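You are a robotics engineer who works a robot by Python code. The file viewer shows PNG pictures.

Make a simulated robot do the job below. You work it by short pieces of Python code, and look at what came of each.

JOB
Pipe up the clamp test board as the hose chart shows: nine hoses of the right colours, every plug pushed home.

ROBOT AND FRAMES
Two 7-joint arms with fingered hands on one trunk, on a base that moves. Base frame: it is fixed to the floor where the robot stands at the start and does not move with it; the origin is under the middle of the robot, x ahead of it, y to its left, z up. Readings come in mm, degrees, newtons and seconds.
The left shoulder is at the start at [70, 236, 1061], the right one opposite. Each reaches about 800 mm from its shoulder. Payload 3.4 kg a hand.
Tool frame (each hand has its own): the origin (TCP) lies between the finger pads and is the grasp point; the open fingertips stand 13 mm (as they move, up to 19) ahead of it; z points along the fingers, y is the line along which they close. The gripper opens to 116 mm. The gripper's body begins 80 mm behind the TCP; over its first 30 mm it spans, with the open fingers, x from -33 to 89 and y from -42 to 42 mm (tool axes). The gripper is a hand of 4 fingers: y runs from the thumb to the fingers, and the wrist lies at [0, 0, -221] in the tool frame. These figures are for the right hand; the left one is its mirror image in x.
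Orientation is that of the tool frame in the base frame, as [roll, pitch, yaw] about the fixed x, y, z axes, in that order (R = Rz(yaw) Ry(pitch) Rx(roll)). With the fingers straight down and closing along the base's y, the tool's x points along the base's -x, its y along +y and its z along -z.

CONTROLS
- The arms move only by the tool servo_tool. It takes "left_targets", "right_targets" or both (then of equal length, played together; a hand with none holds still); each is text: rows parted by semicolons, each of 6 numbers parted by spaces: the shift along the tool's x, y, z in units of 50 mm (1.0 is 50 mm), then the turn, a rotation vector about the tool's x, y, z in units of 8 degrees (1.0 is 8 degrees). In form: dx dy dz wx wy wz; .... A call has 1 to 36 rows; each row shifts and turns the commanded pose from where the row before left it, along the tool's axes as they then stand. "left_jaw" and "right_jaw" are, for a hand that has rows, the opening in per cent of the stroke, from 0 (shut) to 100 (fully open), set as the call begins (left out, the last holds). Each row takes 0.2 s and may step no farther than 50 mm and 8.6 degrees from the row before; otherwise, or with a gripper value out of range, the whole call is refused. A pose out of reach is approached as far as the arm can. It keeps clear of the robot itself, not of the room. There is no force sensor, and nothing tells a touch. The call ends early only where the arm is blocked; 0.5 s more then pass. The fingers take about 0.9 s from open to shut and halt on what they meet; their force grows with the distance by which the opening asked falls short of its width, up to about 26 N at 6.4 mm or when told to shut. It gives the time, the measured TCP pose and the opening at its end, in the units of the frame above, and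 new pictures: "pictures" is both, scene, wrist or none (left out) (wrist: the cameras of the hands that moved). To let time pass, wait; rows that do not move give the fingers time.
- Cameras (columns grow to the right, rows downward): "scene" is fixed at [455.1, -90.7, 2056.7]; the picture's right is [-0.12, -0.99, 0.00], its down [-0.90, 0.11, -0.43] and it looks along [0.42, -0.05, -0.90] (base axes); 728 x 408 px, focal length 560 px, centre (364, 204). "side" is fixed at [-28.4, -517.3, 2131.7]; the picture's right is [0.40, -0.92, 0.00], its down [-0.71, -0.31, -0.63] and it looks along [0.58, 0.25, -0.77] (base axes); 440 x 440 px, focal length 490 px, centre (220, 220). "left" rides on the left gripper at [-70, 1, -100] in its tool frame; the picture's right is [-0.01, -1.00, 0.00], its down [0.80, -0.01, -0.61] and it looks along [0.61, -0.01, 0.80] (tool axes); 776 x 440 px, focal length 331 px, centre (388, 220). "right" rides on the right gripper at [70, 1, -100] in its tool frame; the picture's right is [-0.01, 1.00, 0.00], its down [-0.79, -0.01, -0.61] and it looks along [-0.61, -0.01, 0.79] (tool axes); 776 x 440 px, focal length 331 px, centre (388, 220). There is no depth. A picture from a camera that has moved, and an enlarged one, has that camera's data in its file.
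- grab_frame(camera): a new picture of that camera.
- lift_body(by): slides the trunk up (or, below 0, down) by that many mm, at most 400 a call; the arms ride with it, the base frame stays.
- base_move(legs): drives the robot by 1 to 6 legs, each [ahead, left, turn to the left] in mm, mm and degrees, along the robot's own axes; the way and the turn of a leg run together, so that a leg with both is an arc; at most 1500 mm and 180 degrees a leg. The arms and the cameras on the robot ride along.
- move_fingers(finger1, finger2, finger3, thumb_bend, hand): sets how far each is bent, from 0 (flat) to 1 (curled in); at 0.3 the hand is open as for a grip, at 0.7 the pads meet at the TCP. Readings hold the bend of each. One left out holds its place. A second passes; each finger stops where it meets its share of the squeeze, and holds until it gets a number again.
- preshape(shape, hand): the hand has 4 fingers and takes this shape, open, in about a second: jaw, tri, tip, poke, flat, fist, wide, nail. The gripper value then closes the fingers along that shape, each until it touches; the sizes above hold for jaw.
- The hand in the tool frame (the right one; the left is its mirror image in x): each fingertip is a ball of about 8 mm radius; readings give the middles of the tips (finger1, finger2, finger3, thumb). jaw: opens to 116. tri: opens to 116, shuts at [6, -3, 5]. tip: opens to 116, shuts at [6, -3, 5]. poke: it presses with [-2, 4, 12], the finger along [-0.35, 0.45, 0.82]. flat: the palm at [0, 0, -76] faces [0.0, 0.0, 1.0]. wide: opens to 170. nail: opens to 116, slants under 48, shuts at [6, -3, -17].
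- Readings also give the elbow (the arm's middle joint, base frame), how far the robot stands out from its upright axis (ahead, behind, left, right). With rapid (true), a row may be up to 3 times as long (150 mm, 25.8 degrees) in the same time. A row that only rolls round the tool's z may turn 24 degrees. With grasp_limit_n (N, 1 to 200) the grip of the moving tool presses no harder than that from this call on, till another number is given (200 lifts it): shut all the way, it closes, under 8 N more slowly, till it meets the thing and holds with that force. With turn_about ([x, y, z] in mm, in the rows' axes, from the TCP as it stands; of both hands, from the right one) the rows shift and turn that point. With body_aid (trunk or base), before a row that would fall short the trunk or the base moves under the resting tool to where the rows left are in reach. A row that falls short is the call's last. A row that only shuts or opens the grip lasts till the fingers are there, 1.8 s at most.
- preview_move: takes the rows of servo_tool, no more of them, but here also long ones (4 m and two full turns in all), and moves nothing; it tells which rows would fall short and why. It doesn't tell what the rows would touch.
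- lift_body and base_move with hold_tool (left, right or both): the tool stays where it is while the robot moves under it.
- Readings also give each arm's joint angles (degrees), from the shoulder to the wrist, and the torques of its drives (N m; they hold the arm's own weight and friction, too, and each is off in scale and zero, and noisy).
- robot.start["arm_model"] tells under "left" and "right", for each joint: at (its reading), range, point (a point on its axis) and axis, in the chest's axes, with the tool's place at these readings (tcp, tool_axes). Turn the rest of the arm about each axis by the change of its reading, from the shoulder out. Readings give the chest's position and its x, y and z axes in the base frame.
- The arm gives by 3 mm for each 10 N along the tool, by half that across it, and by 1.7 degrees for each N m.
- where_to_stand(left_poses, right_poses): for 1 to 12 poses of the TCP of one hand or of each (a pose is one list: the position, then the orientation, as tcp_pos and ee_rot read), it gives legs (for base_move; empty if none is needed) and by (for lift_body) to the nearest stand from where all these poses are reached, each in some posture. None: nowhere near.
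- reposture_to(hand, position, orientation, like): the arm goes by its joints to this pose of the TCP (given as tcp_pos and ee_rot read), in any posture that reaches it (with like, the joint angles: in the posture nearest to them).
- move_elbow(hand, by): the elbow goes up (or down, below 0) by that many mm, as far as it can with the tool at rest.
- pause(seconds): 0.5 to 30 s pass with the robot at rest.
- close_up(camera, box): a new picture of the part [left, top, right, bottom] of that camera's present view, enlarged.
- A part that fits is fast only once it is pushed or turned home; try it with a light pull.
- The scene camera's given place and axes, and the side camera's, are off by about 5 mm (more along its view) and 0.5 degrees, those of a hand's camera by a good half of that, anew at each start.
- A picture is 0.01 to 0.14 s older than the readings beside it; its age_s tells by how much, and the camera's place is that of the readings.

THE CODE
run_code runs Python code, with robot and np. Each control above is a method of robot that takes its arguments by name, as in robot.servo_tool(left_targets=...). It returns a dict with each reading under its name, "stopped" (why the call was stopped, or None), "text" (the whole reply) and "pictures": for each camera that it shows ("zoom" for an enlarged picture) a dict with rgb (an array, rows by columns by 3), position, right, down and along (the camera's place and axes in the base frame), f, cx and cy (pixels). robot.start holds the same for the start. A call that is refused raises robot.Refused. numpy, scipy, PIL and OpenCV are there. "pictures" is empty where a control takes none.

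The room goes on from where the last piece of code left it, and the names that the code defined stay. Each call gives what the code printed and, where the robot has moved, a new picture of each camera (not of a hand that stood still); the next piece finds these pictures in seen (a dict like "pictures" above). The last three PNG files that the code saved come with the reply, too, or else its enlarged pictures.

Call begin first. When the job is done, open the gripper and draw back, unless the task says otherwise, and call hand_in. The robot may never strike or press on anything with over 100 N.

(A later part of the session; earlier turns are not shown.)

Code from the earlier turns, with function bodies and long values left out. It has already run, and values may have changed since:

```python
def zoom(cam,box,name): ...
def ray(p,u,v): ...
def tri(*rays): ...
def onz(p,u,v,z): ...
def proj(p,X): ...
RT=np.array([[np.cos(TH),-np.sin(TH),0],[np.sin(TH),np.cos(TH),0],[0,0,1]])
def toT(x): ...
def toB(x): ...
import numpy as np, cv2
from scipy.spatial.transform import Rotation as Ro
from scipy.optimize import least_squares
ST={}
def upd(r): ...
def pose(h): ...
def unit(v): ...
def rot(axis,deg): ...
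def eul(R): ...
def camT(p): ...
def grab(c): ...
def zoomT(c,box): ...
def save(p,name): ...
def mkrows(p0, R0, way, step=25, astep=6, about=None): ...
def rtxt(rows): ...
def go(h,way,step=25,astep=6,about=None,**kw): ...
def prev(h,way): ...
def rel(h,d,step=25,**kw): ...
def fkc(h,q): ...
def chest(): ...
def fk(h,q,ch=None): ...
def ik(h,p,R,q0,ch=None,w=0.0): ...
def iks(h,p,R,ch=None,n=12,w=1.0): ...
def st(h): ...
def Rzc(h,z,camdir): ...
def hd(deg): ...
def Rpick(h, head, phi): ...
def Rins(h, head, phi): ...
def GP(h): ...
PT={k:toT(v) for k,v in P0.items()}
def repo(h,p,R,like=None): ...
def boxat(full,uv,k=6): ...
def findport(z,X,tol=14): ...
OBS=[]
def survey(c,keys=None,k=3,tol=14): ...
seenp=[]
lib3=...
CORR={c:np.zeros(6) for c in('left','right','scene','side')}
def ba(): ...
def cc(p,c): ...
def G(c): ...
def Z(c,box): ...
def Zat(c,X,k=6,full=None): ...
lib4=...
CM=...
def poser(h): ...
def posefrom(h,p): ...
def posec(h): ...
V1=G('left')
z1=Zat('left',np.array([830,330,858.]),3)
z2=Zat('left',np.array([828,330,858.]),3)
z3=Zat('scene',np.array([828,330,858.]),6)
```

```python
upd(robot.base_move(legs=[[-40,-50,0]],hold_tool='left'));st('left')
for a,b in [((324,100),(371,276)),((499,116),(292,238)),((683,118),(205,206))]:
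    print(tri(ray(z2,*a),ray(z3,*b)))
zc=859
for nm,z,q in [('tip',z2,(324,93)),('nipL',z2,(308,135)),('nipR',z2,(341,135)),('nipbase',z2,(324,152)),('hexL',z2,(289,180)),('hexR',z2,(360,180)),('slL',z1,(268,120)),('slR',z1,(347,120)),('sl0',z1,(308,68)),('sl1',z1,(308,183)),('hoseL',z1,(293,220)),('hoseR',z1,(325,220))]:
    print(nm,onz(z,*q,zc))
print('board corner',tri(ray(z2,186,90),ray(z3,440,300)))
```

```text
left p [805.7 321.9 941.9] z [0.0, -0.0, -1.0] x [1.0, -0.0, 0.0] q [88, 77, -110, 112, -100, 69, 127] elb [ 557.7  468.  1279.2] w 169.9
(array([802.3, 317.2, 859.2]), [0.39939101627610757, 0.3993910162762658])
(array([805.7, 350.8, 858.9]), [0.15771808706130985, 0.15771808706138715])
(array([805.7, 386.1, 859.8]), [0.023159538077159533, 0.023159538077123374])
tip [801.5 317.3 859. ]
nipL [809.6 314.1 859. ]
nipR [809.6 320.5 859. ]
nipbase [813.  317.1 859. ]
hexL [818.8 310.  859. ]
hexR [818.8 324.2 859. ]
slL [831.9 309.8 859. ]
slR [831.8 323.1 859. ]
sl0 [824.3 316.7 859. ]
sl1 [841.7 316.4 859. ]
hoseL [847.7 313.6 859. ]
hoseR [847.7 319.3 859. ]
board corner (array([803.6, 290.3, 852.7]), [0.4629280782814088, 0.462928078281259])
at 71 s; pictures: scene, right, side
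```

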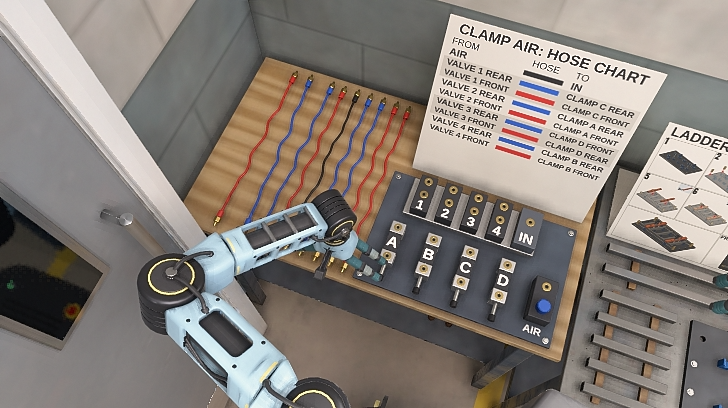

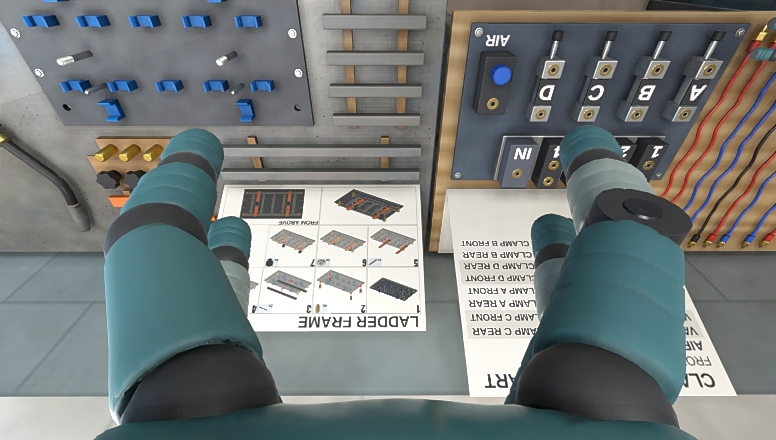

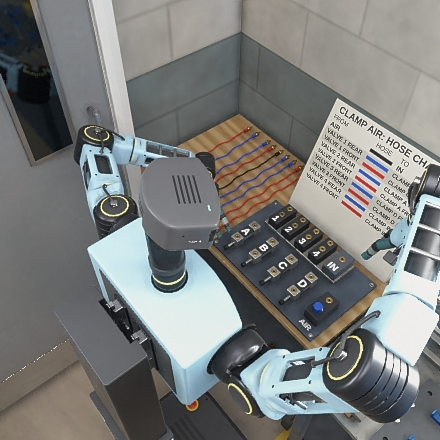

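```python
lib5=r'''
pose=posec
def gp(h):
    p,R=pose(h);return p+R@GP(h)
def gog(h,way,**kw):   # way of (grip point, R)
    return go(h,[(np.array(g,float)-R@GP(h),R) for g,R in way],about=GP(h),**kw)
def fine(h,g,R,tol=0.6,n=3):
    for i in range(n):
        p,Rc=pose(h);e=p+Rc@GP(h)-np.array(g);ea=np.degrees(Ro.from_matrix(Rc@R.T).magnitude())
        if np.linalg.norm(e)<tol and ea<0.5: break
        gog(h,[(g,R)])
    return gp(h)
def jaw(h,j,n=1,**kw): return upd(robot.servo_tool(**{h+'_targets':'; '.join(['0 0 0 0 0 0']*n),h+'_jaw':j},**kw))
def fing(h,**kw): return upd(robot.move_fingers(hand=h,**kw))
def tips(h): print('bend',ST[h+'_bend'],'tips',ST[h+'_fingertips'])
def mosaic(ims,name,cols=2,sc=1.0):
    ims=[i['rgb'] if isinstance(i,dict) else i for i in ims]
    if sc!=1: ims=[cv2.resize(i,None,fx=sc,fy=sc,interpolation=cv2.INTER_AREA) for i in ims]
    H=max(i.shape[0] for i in ims);rows=[]
    for k in range(0,len(ims),cols): rows.append(np.hstack([np.pad(i,((0,H-i.shape[0]),(0,0),(0,0))) for i in ims[k:k+cols]]))
    W=max(r.shape[1] for r in rows);save(np.vstack([np.pad(r,((0,0),(0,W-r.shape[1]),(0,0))) for r in rows]),name)
'''
open('lib5.py','w').write(lib5);exec(lib5)
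upd(robot.preshape(shape='jaw',hand='left'))
R=Rpick('left',180,72);g=np.array([835,316.6,861.])
print(prev('left',[(g+[0,0,30]-R@GP('left'),R),(g-R@GP('left'),R)]))
gog('left',[(g+[0,0,30],R)],left_jaw=17);print(fine('left',g+[0,0,22],R));st('left');tips('left')
```

```text
every row is in reach
left fingertips at the last pose, as now bent (base frame): [[823.0, -149.0, 873.0], [855.0, -165.0, 861.0], [917.0, -46.0, 861.0], [885.0, -31.0, 873.0]]
[836.5 316.8 884.9]
left p [820.  316.7 895.5] z [-0.31, -0.01, -0.95] x [0.95, 0.01, -0.31] q [80, 57, -110, 85, -84, 77, 117] elb [ 638.9  423.8 1251.1] w 19.8
bend [0.63, 0.63, 0.63, 0.63] tips [[-19.1, 18.2, 4.9], [18.5, 18.2, 4.8], [18.4, -17.7, 5.1], [-18.6, -17.7, 5.2]]
at 75 s; pictures: scene, left, side
```

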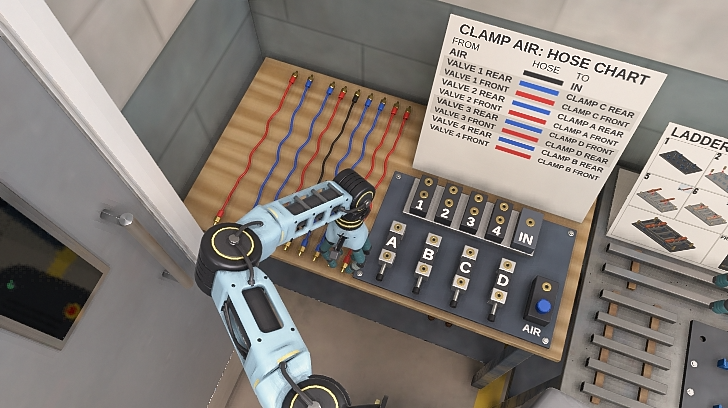

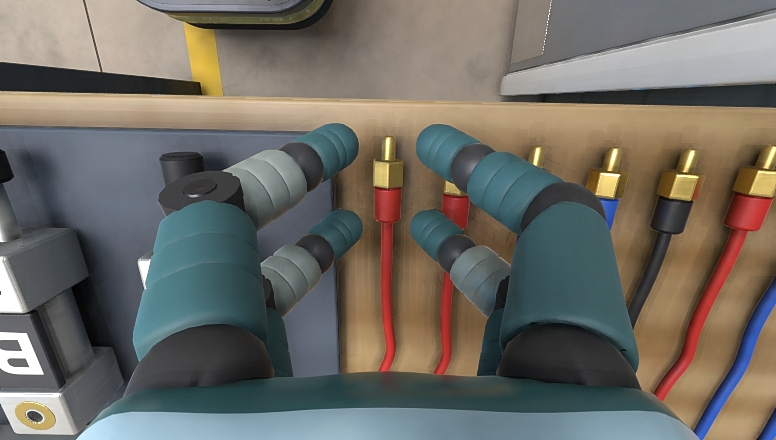

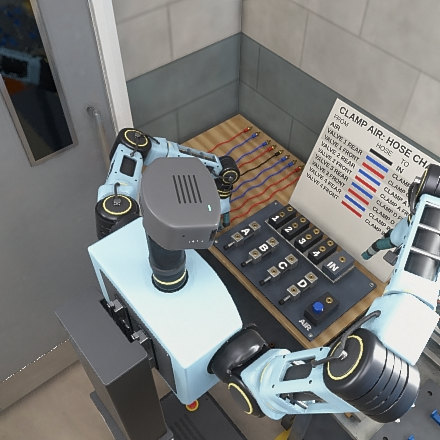

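```python
def both(h):
    p,R=poser(h);return np.round(p+R@GP(h),1).tolist(),np.round(gp(h),1).tolist()
print(both('left'))
for d in ([0,0,0],[0,0,0],[-1,0,0],[-1,0,0],[-1,0,0],[0,0,-1],[0,0,-1],[0,0,-1],[3,0,3],[0,1,0],[0,1,0],[0,-2,0]):
    rel('left',d);print(d,both('left'),ST['clock'])
upd(robot.pause(seconds=1));print(both('left'))
```

```text
([835.7, 314.3, 884.2], [836.5, 316.8, 884.9])
[0, 0, 0] ([835.9, 314.1, 884.3], [836.7, 316.7, 884.9]) 75.7
[0, 0, 0] ([835.9, 314.1, 884.3], [836.7, 316.7, 884.9]) 76.0
[-1, 0, 0] ([835.9, 313.3, 884.8], [835.7, 317.3, 883.5]) 76.6
[-1, 0, 0] ([834.2, 313.4, 884.2], [834.6, 316.9, 883.8]) 76.9
[-1, 0, 0] ([832.7, 313.6, 884.1], [833.8, 316.2, 884.0]) 77.5
[0, 0, -1] ([832.7, 314.4, 882.8], [833.4, 316.2, 883.8]) 78.1
[0, 0, -1] ([832.4, 315.1, 881.9], [833.2, 316.1, 881.9]) 78.6
[0, 0, -1] ([832.9, 315.1, 881.8], [834.1, 316.6, 882.0]) 79.0
[3, 0, 3] ([835.7, 314.3, 883.1], [835.7, 315.3, 884.0]) 79.7
[0, 1, 0] ([835.5, 314.2, 883.3], [836.7, 317.2, 882.7]) 80.1
[0, 1, 0] ([835.0, 316.1, 882.9], [837.1, 318.0, 883.5]) 80.5
[0, -2, 0] ([835.5, 315.8, 883.2], [835.9, 316.8, 882.1]) 80.9
([835.4, 315.6, 883.1], [835.9, 316.8, 882.0])
at 82 s; pictures: scene, side
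```

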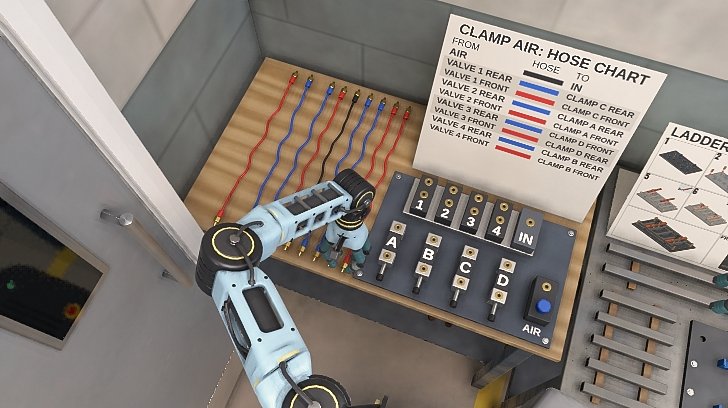

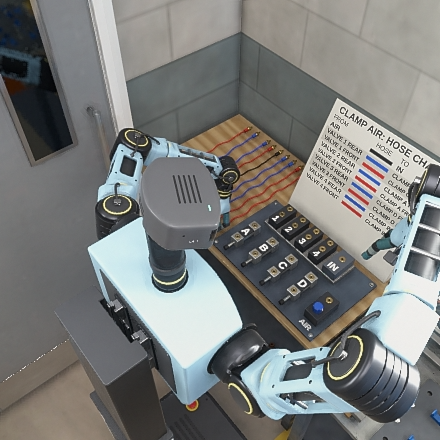

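```python
lib6=r'''
EST={}
def pose(h):
    if h not in EST: EST[h]=posec(h)
    return EST[h]
def fuse(h,pp,Rp,K):
    pm,Rm=posec(h);c=GP(h);a=pp+Rp@c;b=pm+Rm@c
    if np.linalg.norm(b-a)>4 and K>0: K=1
    R=Ro.from_rotvec(K*Ro.from_matrix(Rm@Rp.T).as_rotvec()).as_matrix()@Rp
    EST[h]=(a+K*(b-a)-R@c,R);return b-a,np.degrees(Ro.from_matrix(Rm@Rp.T).magnitude())
def go(h,way,step=25,astep=6,about=None,K=None,tail=1,**kw):
    p0,R0=pose(h);rows=mkrows(p0,R0,way,step,astep,about)+[np.zeros(6)]*tail
    for i in range(0,len(rows),36):
        r=upd(robot.servo_tool(**{h+'_targets':rtxt(rows[i:i+36])},**kw))
        if r['stopped']: break
    big=sum(np.linalg.norm(x[:3])*50+np.linalg.norm(x[3:])*8*3 for x in rows)
    if K is None: K=0.35 if big<40 else 0.6 if big<150 else 0.9
    if r['stopped']: K=1
    e,ea=fuse(h,np.array(way[-1][0],float),way[-1][1],K);ST['e']=e
    if np.linalg.norm(e)>3 or ea>1.5: print('  err',h,e,round(ea,1))
    return r
def rel(h,d,**kw):
    p,R=pose(h);return go(h,[(p+np.array(d,float),R)],**kw)
def fine(h,g,R,tol=0.4,n=3):
    for i in range(n):
        p,Rc=pose(h);e=p+Rc@GP(h)-np.array(g);ea=np.degrees(Ro.from_matrix(Rc@R.T).magnitude())
        if np.linalg.norm(e)<tol and ea<0.4: break
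        gog(h,[(g,R)])
    return gp(h)
def base(legs,**kw):
    r=upd(robot.base_move(legs=[[float(x) for x in l] for l in legs],**kw));EST.clear();x=ST['robot x, y, heading'];print('base',toT([x[0],x[1],0])[:2],round(x[2]+27.5,1),'chest z',ST['chest position'][2]);return r
def lift(by,**kw):
    r=upd(robot.lift_body(by=float(by),**kw));EST.clear();return r
def repo(h,p,R,like=None):
    kw={} if like is None else {'like':[float(x) for x in like]}
    r=upd(robot.reposture_to(hand=h,position=[float(x) for x in toB(p)],orientation=eul(R),**kw));EST.clear();st(h);return r
def elbow(h,by):
    r=upd(robot.move_elbow(hand=h,by=float(by)));EST.pop(h,None);return r
'''
open('lib6.py','w').write(lib6);exec(lib6)
h='left'
print(fine(h,g+[0,0,15],R))
gog(h,[(g,R)],step=6);print(gp(h),ST['e']);a=Zat(h,g,3);tips(h)
jaw(h,0);tips(h);print(ST['left_width']);b=Zat(h,g,3)
fing(h,finger1=0.5,thumb_bend=0.5);tips(h);c=Zat(h,g,3)
mosaic([a,b,c],'a')
```

```text
[835.1 316.4 876. ]
[835.5 316.3 860.9] [ 1.3 -0.9 -0.3]
bend [0.63, 0.64, 0.63, 0.63] tips [[-19.1, 18.2, 4.9], [19.4, 16.9, 4.1], [18.4, -17.7, 5.1], [-18.6, -17.7, 5.2]]
bend [0.72, 0.68, 0.7, 0.74] tips [[-19.3, 4.6, 2.5], [18.8, 11.9, 4.1], [19.4, -8.7, 4.6], [-18.1, -3.5, 3.2]]
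2.6
bend [0.55, 0.69, 0.7, 0.5] tips [[-19.1, 30.2, 4.1], [19.2, 10.7, 2.9], [18.9, -7.8, 4.1], [-18.7, -37.2, 4.8]]
at 87 s; pictures: scene, left, side, a.png
```

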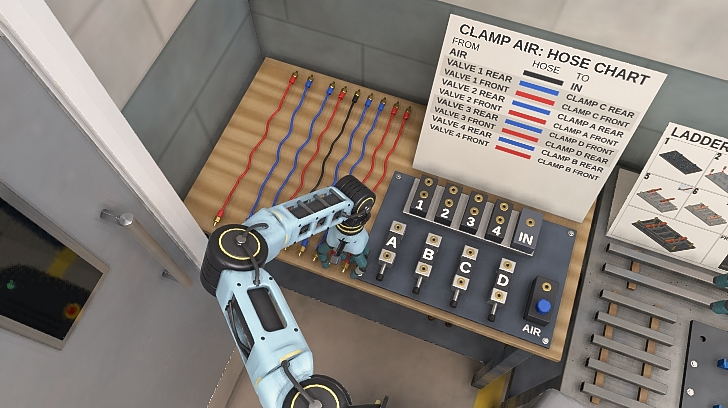

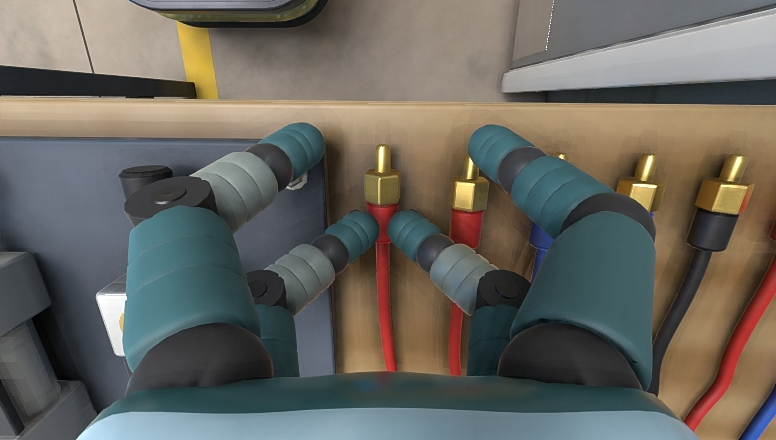

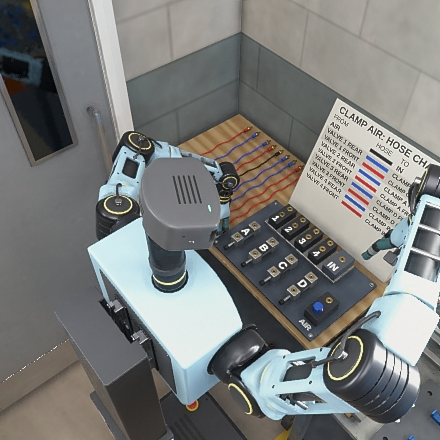

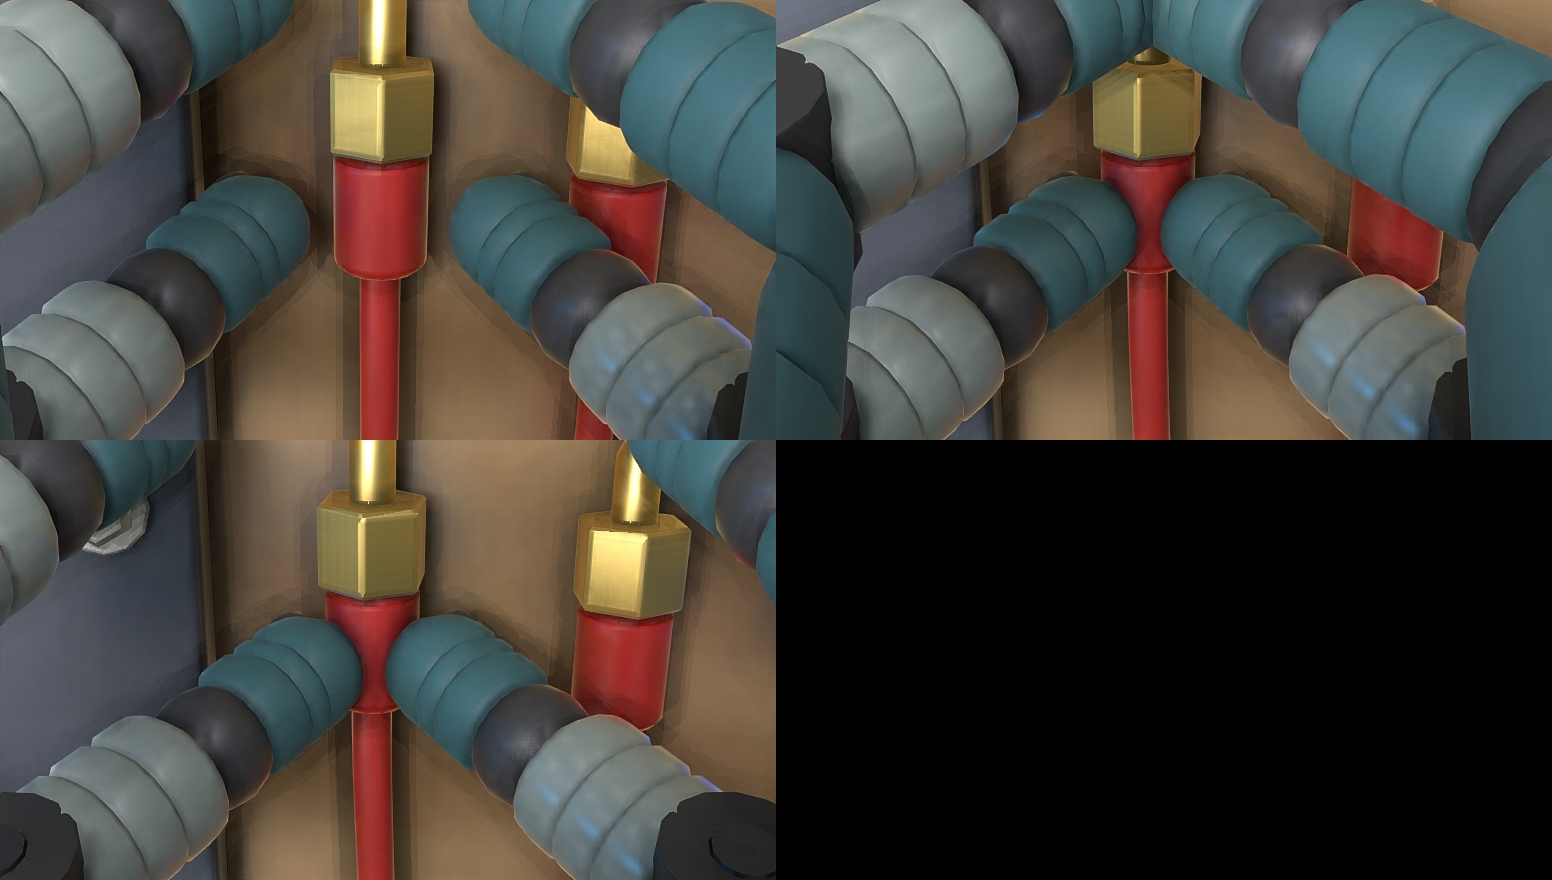

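```python
rel(h,[0,0,15],step=5);tips(h);a=Zat(h,gp(h)+[-10,0,0],3)
rel(h,[20,0,50],step=10);tips(h);b=Zat(h,gp(h)+[-10,0,0],3)
c=Zat('side',gp(h),5);d=Zat('right',gp(h),4)
mosaic([a,b,c,d],'a')
```

```text
bend [0.54, 0.71, 0.72, 0.5] tips [[-19.1, 31.2, 5.4], [19.1, 8.9, 1.7], [18.9, -4.3, 2.5], [-18.7, -37.2, 4.8]]
bend [0.54, 0.71, 0.72, 0.5] tips [[-19.1, 31.2, 5.4], [19.1, 8.9, 1.7], [18.9, -4.3, 2.5], [-18.7, -37.2, 4.8]]
at 90 s; pictures: scene, left, side, a.png
```

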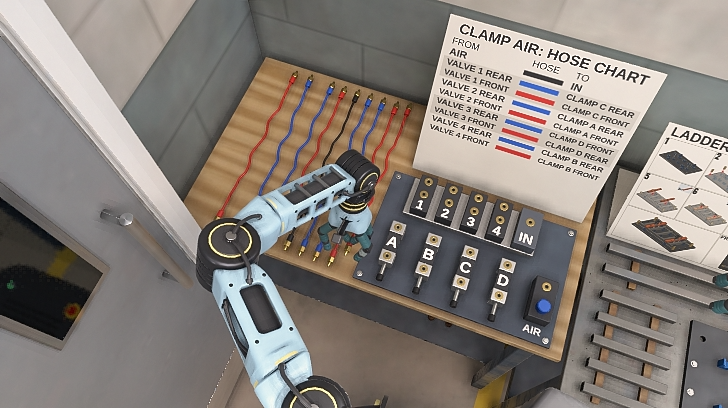

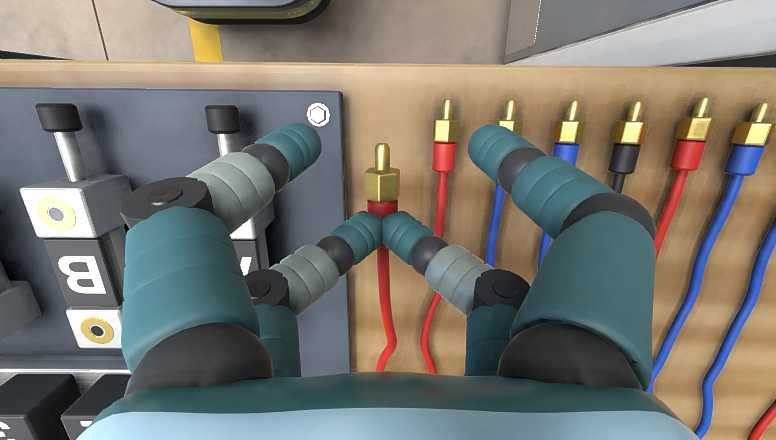

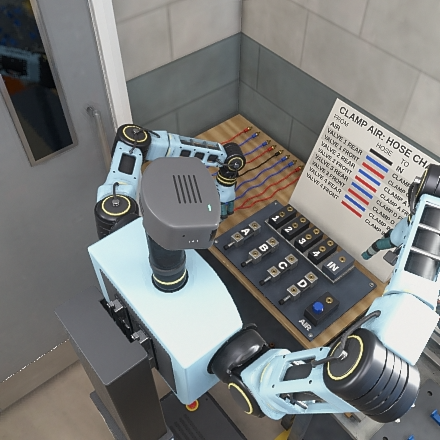

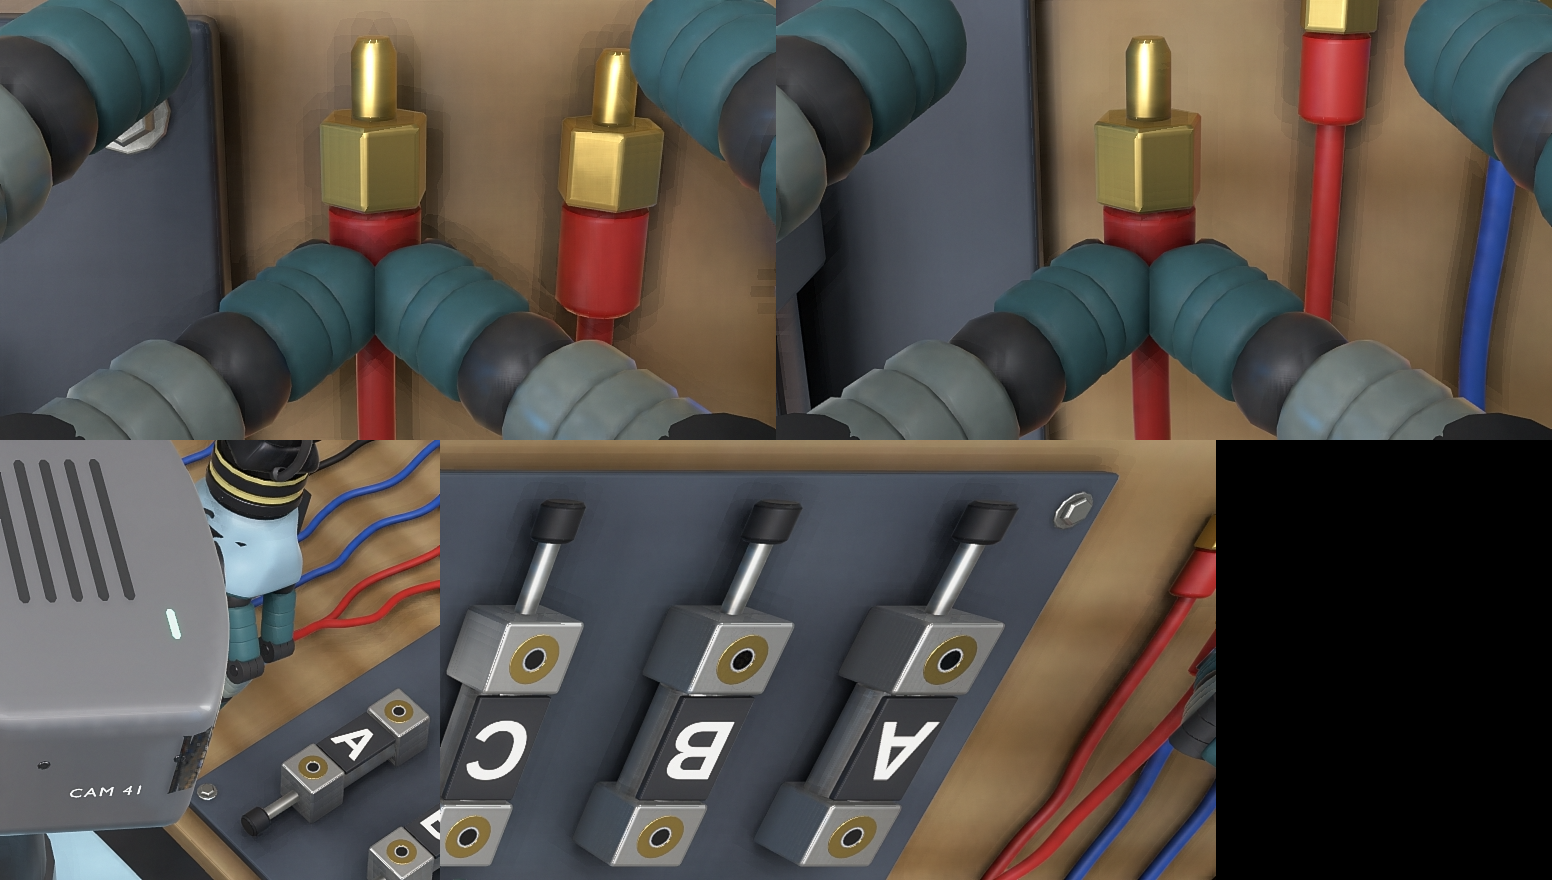

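```python
upd(robot.preshape(shape='wide',hand='right'))
st('right')
Rr_=Rins('right',80,30);pr=np.array([860,20,1010.])
print(prev('right',[(np.array([840,-150,1150.]),Rins('right',40,15)),(pr,Rr_)]))
go('right',[(np.array([840,-150,1150.]),Rins('right',40,15)),(pr,Rr_)],astep=8,step=40);st('right')
def flip(p): return np.ascontiguousarray(p['rgb'][::-1,::-1])
a=Zat('right',gp('left')+[60,0,0],2);b=Zat('right',gp('left'),6);mosaic([flip(a),flip(b)],'a')
```

```text
right p [ 794.8 -295.7 1370.1] z [-0.0, -0.0, -1.0] x [-1.0, -0.0, 0.0] q [-3, 147, 27, 93, -32, 98, 114] elb [ 514.  -406.9 1524.2] w 168.9
right hand would fall short: row 4 (row 4: joint 1, 2 at its end (1 is at the shoulder); short by 86.0 mm and 16.0 degrees; another posture of the arm reaches the last pose; with body_aid the robot looks for a place from which the rows are in reach)
right fingertips at the last pose, as now bent (base frame): [[682.0, -341.0, 1011.0], [702.0, -315.0, 1030.0], [851.0, -429.0, 1030.0], [831.0, -456.0, 1011.0]]
  err right [ -2.8 -65.7  50.4] 16.4
right p [ 852.1  -44.5 1062.3] z [0.16, 0.38, -0.91] x [-0.4, -0.82, -0.41] q [-66, 146, 60, 114, -81, 43, 101] elb [ 705.3 -392.6 1374. ] w 168.2
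at 95 s; pictures: scene, right, side, a.png
```

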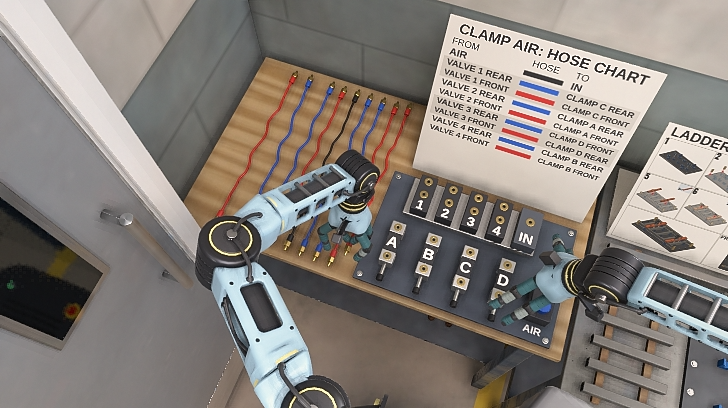

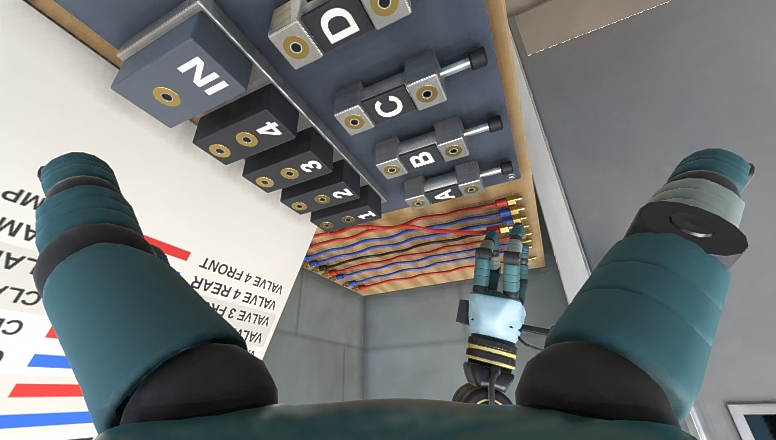

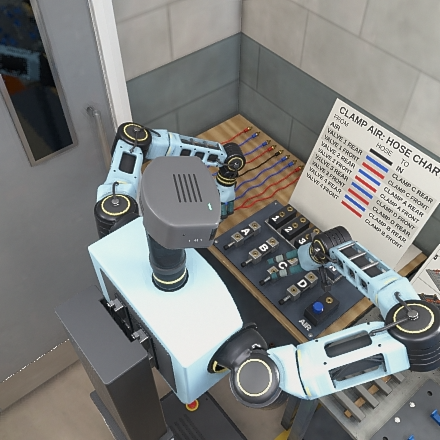

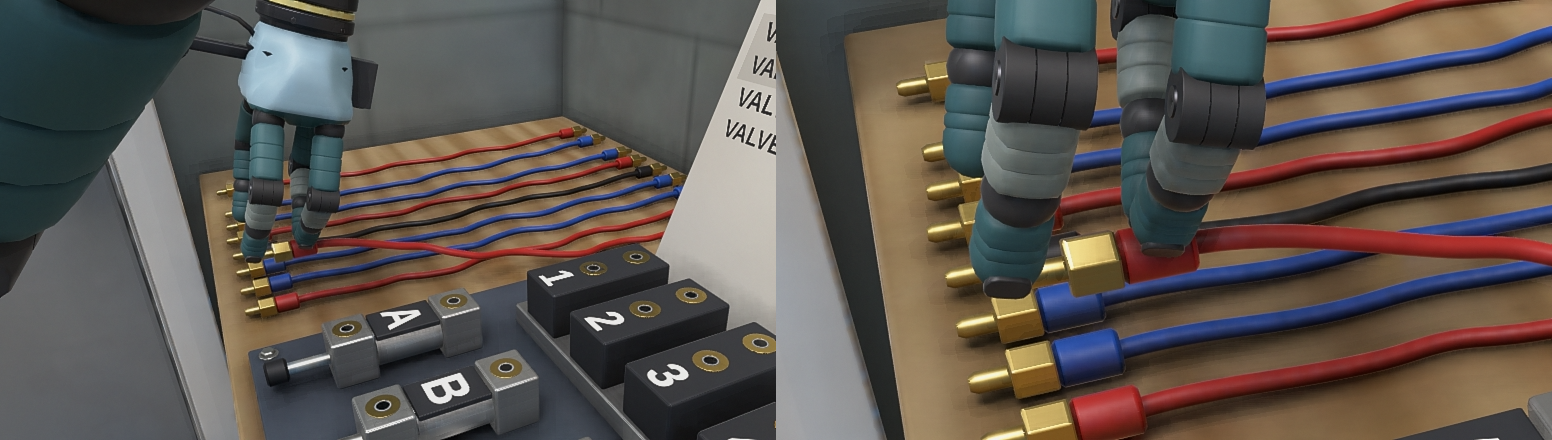

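```python
lib7=r'''
class Halt(Exception): pass
def chk(h,way,about=None):
    p0,R0=pose(h);rows=mkrows(p0,R0,way,60,12,about)
    if len(rows)>36: rows=mkrows(p0,R0,way,150,25,about)
    t=robot.preview_move(**{h+'_targets':rtxt(rows)})['text']
    if not t.startswith('every row'): raise Halt(t.split('\n')[0]+' of %d'%len(rows))
def sgo(h,way,**kw):
    way=[(np.array(p,float),R) for p,R in way];chk(h,way);r=go(h,way,**kw)
    if r['stopped']: raise Halt('stopped')
    return r
def sgog(h,way,**kw):
    w=[(np.array(g,float)-R@GP(h),R) for g,R in way];chk(h,w,GP(h));r=go(h,w,about=GP(h),**kw)
    if r['stopped']: raise Halt('stopped')
    return r
def flip(p): return np.ascontiguousarray(p['rgb'][::-1,::-1])
'''
open('lib7.py','w').write(lib7);exec(lib7)
sgog(h,[(g+[3,0,15],R),(g+[3,0,3],R)],step=10)
jaw(h,17);rel(h,[0,0,70]);tips(h)
upd(robot.preshape(shape='nail',hand=h));jaw(h,20);tips(h)
fing(h,finger2=0.62,finger3=0.62);tips(h)
upd(robot.pause(seconds=1));tips(h);a=G(h);b=Zat('right',gp(h)+[0,0,40],3)
fing(h,finger2=0.75,finger3=0.75);tips(h);c=G(h)
fing(h,finger2=0.635,finger3=0.635);upd(robot.pause(seconds=1));tips(h);d=G(h)
mosaic([a,flip(b),c,d],'a')
```

```text
bend [0.63, 0.63, 0.63, 0.63] tips [[-19.5, 17.6, 4.7], [18.2, 18.7, 5.7], [19.5, -17.9, 5.5], [-19.1, -17.9, 5.5]]
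bend [0.68, 0.67, 0.68, 0.48] tips [[-18.9, 19.0, -18.1], [19.0, 19.2, -18.2], [19.0, -19.0, -17.9], [-19.3, -19.1, -18.3]]
bend [0.67, 0.73, 0.73, 0.48] tips [[-18.5, 19.8, -17.1], [19.4, 7.7, -5.6], [18.6, -7.9, -5.4], [-19.2, -19.8, -17.3]]
bend [0.67, 0.63, 0.62, 0.48] tips [[-18.5, 19.8, -17.1], [18.5, 18.9, 3.7], [17.8, -18.9, 4.7], [-19.2, -19.8, -17.3]]
bend [0.67, 0.72, 0.71, 0.48] tips [[-18.5, 19.8, -17.1], [19.4, 6.0, 2.2], [19.6, -6.5, 2.5], [-19.2, -19.8, -17.3]]
bend [0.67, 0.64, 0.63, 0.48] tips [[-18.5, 19.8, -17.1], [19.1, 18.1, 4.1], [19.1, -19.0, 4.5], [-19.2, -19.8, -17.3]]
at 108 s; pictures: scene, left, side, a.png
```

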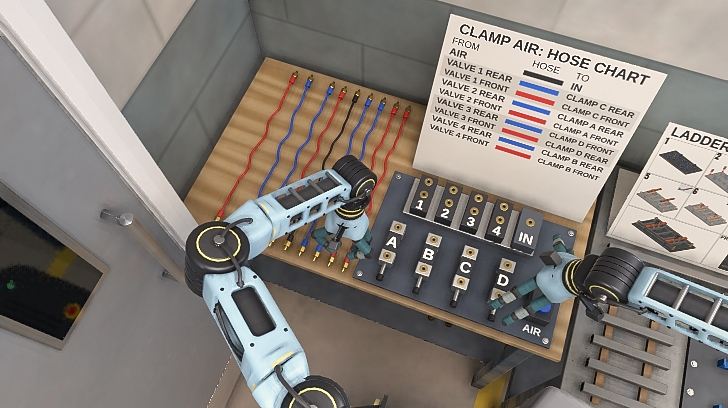

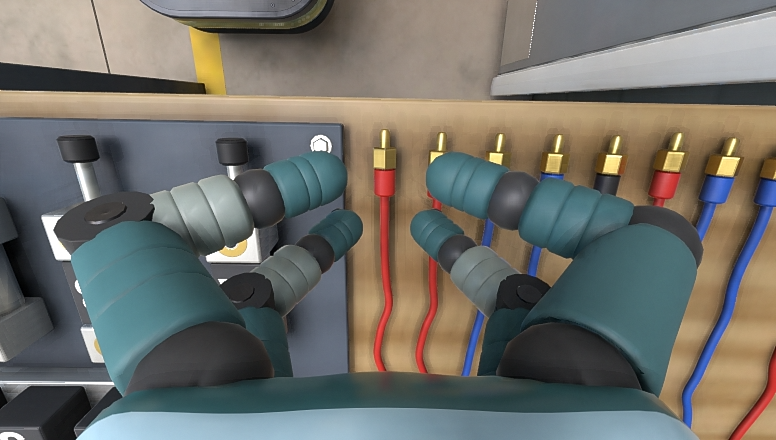

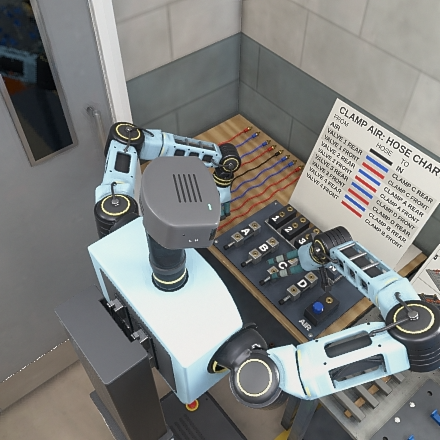

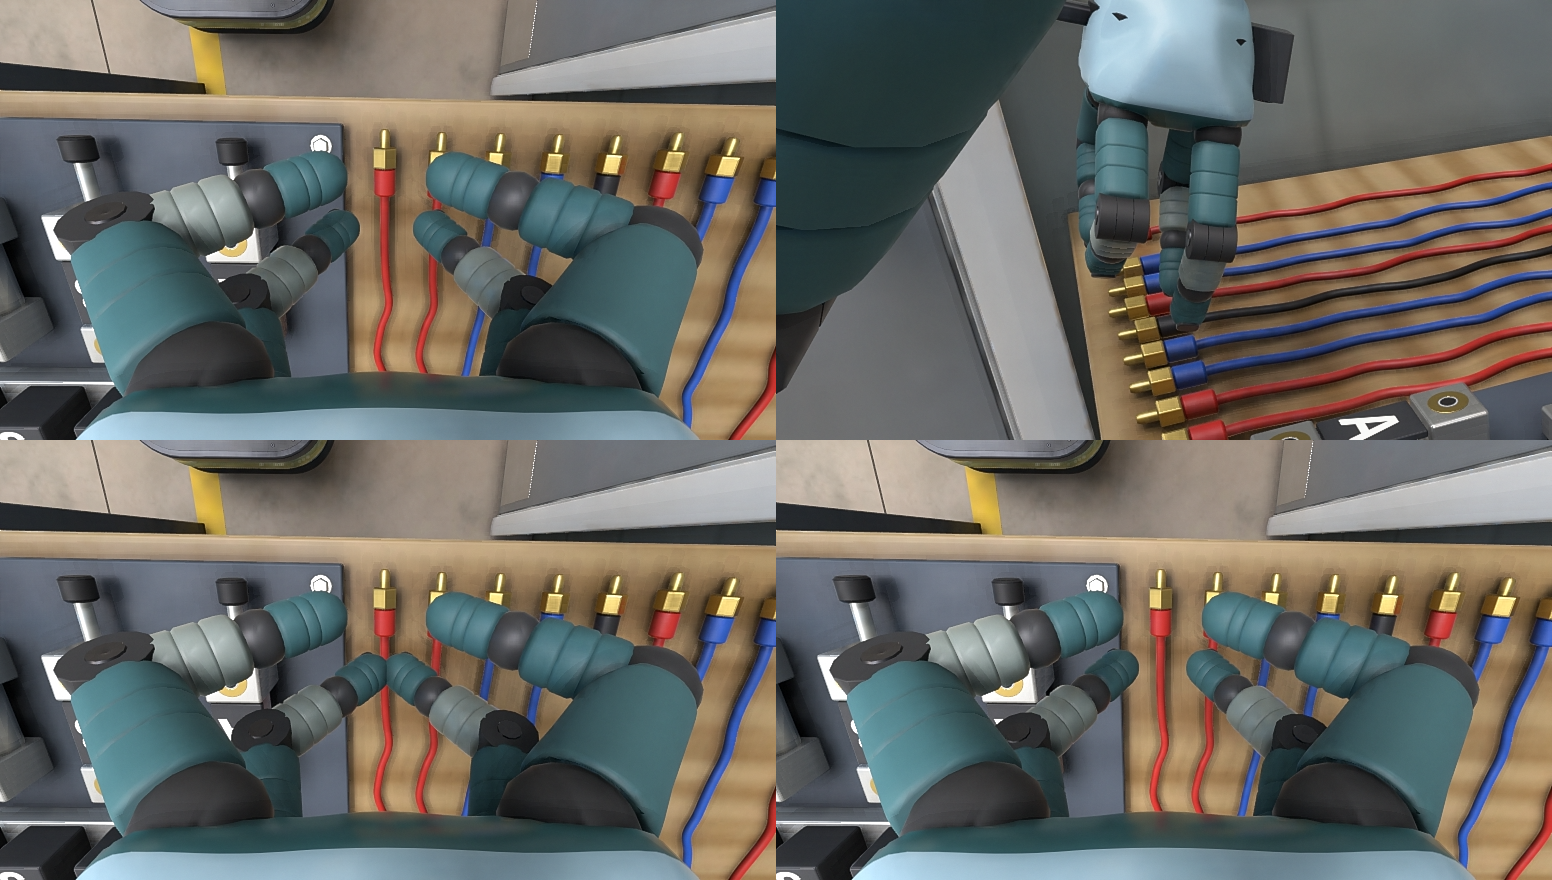

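```python
print(chest()[0])
Sc=G('scene')
FAR={}
zf=Z('scene',[280,60,430,145]);save(zf,'a')
c0=chest()[0]
Rp=Rins('right',30,30);pp=c0+[400,-300,-80]
for o in iks('right',pp,Rp):print(o)
ch=(np.array([520,130,1180.]),np.eye(3));R=Rpick('left',0,35)
for o in iks('left',np.array([1262,457,860])-R@GP('left'),R,ch):print(o)
st('left');st('right')
```

```text
[ 406.9  -28.  1290.7]
(11.676403366164237, array([ 83.1,  97.8, -59.4, 132.3, -76.6,  76.9,  97.5]), array([ 465.8, -537.5, 1307.4]))
(11.669909646322935, array([ 51.4, 103.8, -31. , 132.3, 108.3, -69.6, -84.7]), array([ 451.9, -532.3, 1342.5]))
(11.666704013107221, array([ 35. , 115.7, -19.7, 132.3, -62.7,  58.5,  90.2]), array([ 435.6, -513.8, 1396.9]))
(2.3867130494181765e-11, array([ 170. ,  -23. ,  141.2,  132.2, -116. ,  -60. ,  167.2]), array([ 542.1, -172.4, 1541.7]))
(3.552713678800501e-15, array([170. , -23. , 141.2, 132.2,  64. ,  60. , -12.8]), array([ 542.1, -172.4, 1541.7]))
(53.480125057030236, array([ 55.3,  35.5, -57.9,  55.6,  38.4, -30.5, 118.5]), array([ 791.2,  505.5, 1058.3]))
(30.620585747141945, array([ 41. ,   7.6,   6.2,  55.6,  12.9, -43.3,  76.2]), array([787.1, 405.9, 995.1]))
(27.962255499275926, array([  68.4,   38.9,  -85.5,   55.6, -136. ,   23.8,  -45.1]), array([ 803. ,  516.3, 1097.7]))
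(23.495363672037882, array([  57.3,   36.4,  -62.3,   55.6, -140.5,   29.4,  -58.9]), array([ 792.8,  508.5, 1064.6]))
(16.44741498775943, array([  47.7,   29.7,  -38.3,   55.6, -147.6,   35. ,  -73.3]), array([ 785.1,  486.7, 1031.3]))
(10.989458109112672, array([ 50.8, -12. ,  46.9,  55.6,  -7.4, -44.3,  47.4]), array([ 810.9,  330.1, 1023.9]))
(4.931499580967312, array([ 92.9,  -9.5, 139.7,  55.7, 137.8,  26.4, 167.1]), array([ 861.1,  339.6, 1172.6]))
(1.3453431655461543, array([  94.8,   28.2, -145.7,   55.7,   23.7,   -9.1, -156.7]), array([ 837.4,  481.6, 1178. ]))
left p [820.5 316.5 944.7] z [-0.31, 0.0, -0.95] x [0.95, 0.01, -0.31] q [86, 61, -108, 91, -84, 84, 119] elb [ 628.5  433.4 1273. ] w 24.6
right p [ 852.1  -44.5 1062.3] z [0.16, 0.38, -0.91] x [-0.4, -0.82, -0.41] q [-66, 146, 60, 114, -81, 43, 100] elb [ 702.4 -397.6 1373.1] w 168.2
at 108 s; pictures: a.png
```

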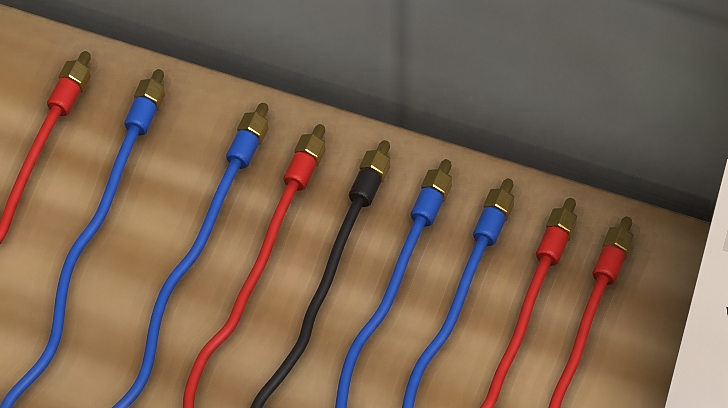

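```python
for nm,a,b in [(1,(86,52),(62,110)),(2,(160,70),(136,130)),(3,(263,103),(238,163)),(4,(320,125),(297,186)),(5,(385,141),(361,202)),(6,(446,160),(423,221)),(7,(508,179),(485,241)),(8,(571,198),(548,260)),(9,(627,217),(605,279))]:
    A=onz(zf,*a,859);B=onz(zf,*b,859);FAR[nm]=(A,B);print(nm,A,B,round(np.degrees(np.arctan2(*(A-B)[1::-1])),1))
sgo('right',[(pose('right')[0]+[0,-60,100],pose('right')[1])])
Rp=Rins('right',20,35);pp=c0+[470,-330,-60]
o=iks('right',pp,Rp);print(o[:3])
repo('right',pp,Rp,like=[80,60,-60,110,-80,75,110])
Rm=Rzc('left',[0.2,0,-1],[0,1,0])
sgo('left',[([900,340,1020],Rm),([1010,310,1050],Rpick('left',0,50))],astep=8);st('left')
```

```text
1 [1286.4  635.6  859. ] [1245.1  632.1  859. ] 4.7
2 [1289.3  591.9  859. ] [1246.8  588.5  859. ] 4.6
3 [1288.3  529.7  859. ] [1245.8  527.5  859. ] 3.0
4 [1285.3  494.7  859. ] [1242.9  491.7  859. ] 4.1
5 [1287.7  457.3  859. ] [1245.2  455.3  859. ] 2.8
6 [1287.5  421.5  859. ] [1245.3  419.4  859. ] 2.9
7 [1287.4  385.5  859. ] [1244.7  383.5  859. ] 2.6
8 [1287.5  349.2  859. ] [1245.   347.7  859. ] 2.0
9 [1286.3  316.7  859. ] [1244.1  315.1  859. ] 2.2
  err right [ 0.2 -3.8  2. ] 0.1
[(23.624840453560026, array([ 45.7,  86.7, -20.4, 120.4,  92.8, -78.9, -76.1]), array([ 513.8, -536.6, 1288.6])), (23.619329399804727, array([ 46.7,  86.8, -21.4, 120.4, -87.1,  78.8, 103.9]), array([ 513.5, -536.6, 1289.3])), (23.612951883120815, array([ 15.3, 115.9,  -3.5, 120.4, -66.1,  53.3,  97.3]), array([ 473.1, -511. , 1408.6]))]
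right p [ 878.8 -357.2 1230.6] z [0.54, 0.2, -0.82] x [-0.77, -0.28, -0.57] q [55, 89, -31, 121, -86, 76, 104] elb [ 507.9 -537.7 1298.9] w 168.2
  err left [-2.8 -0.2 -1.4] 0.4
left p [1007.5  309.8 1048.8] z [0.64, -0.01, -0.77] x [-0.77, -0.0, -0.64] q [95, 67, -109, 101, -121, 44, -40] elb [ 601.5  449.2 1297.4] w 24.6
at 120 s; pictures: scene, right, left, side
```

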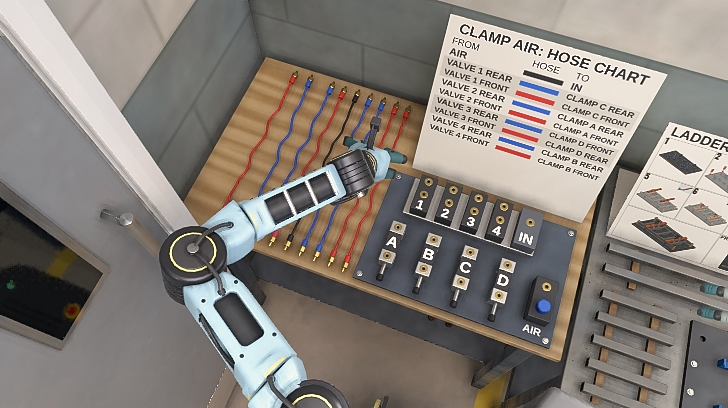

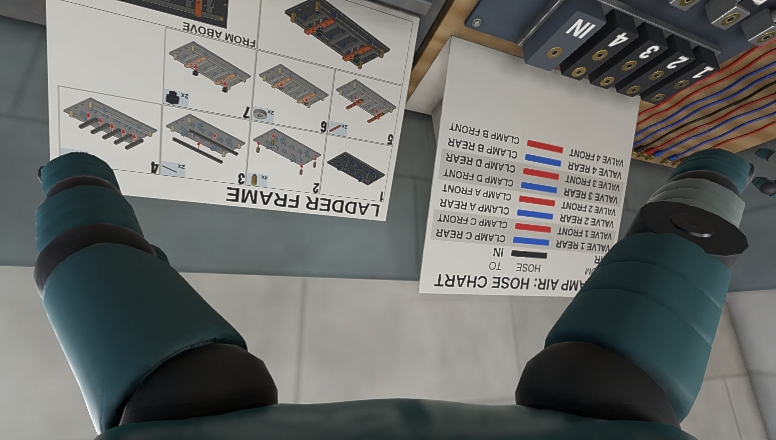

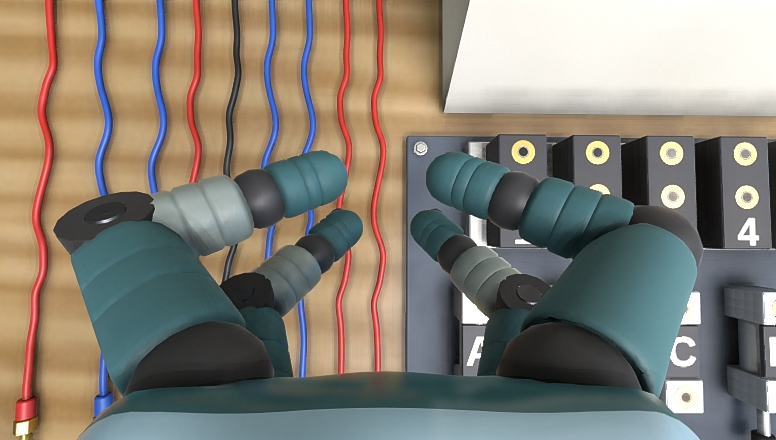

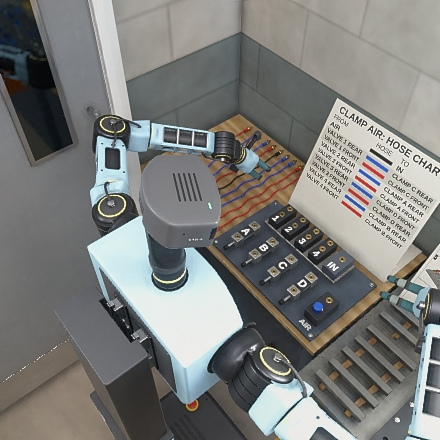

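```python
sgo('left',[([1120,335,1030],Rpick('left',0,42))]);st('left')
base([[110,120,0]]);st('left')
lift(-90,hold_tool='left');st('left')
A,B=FAR[5];a=unit(A-B);g=A-a*35;g[2]=860;R=Rpick('left',2.8,35)
sgog(h,[(g+[0,0,40],R)]);print(fine(h,g+[0,0,30],R));st(h)
z=Zat(h,g+a*12,4);save(z,'a');print(proj(z,A),proj(z,B))
```

```text
left p [1120.8  334.9 1030. ] z [0.74, -0.0, -0.67] x [-0.67, 0.0, -0.74] q [88, 49, -110, 68, -114, 27, -50] elb [ 672.9  393.5 1278.4] w 24.6
base [513.8  90.1] 0.3 chest z 1294.2
left p [1230.2  454.5 1030.9] z [0.74, -0.0, -0.67] x [-0.67, 0.0, -0.74] q [88, 49, -110, 68, -114, 27, -50] elb [ 780.6  511.8 1277.1] w 24.6
left p [1230.4  454.6 1030.8] z [0.74, -0.0, -0.67] x [-0.67, 0.0, -0.74] q [98, 52, -107, 73, -106, 37, -57] elb [ 769.2  525.9 1225.5] w 24.6
[1252.8  455.7  889.8]
left p [1259.6  456.   908.2] z [0.82, 0.04, -0.57] x [-0.57, -0.03, -0.82] q [79, 42, -105, 57, -134, 19, -33] elb [ 797.   487.3 1154.7] w 24.6
[389.6  60.7] [388.8 370. ]
at 128 s; pictures: scene, right, left, side, a.png
```

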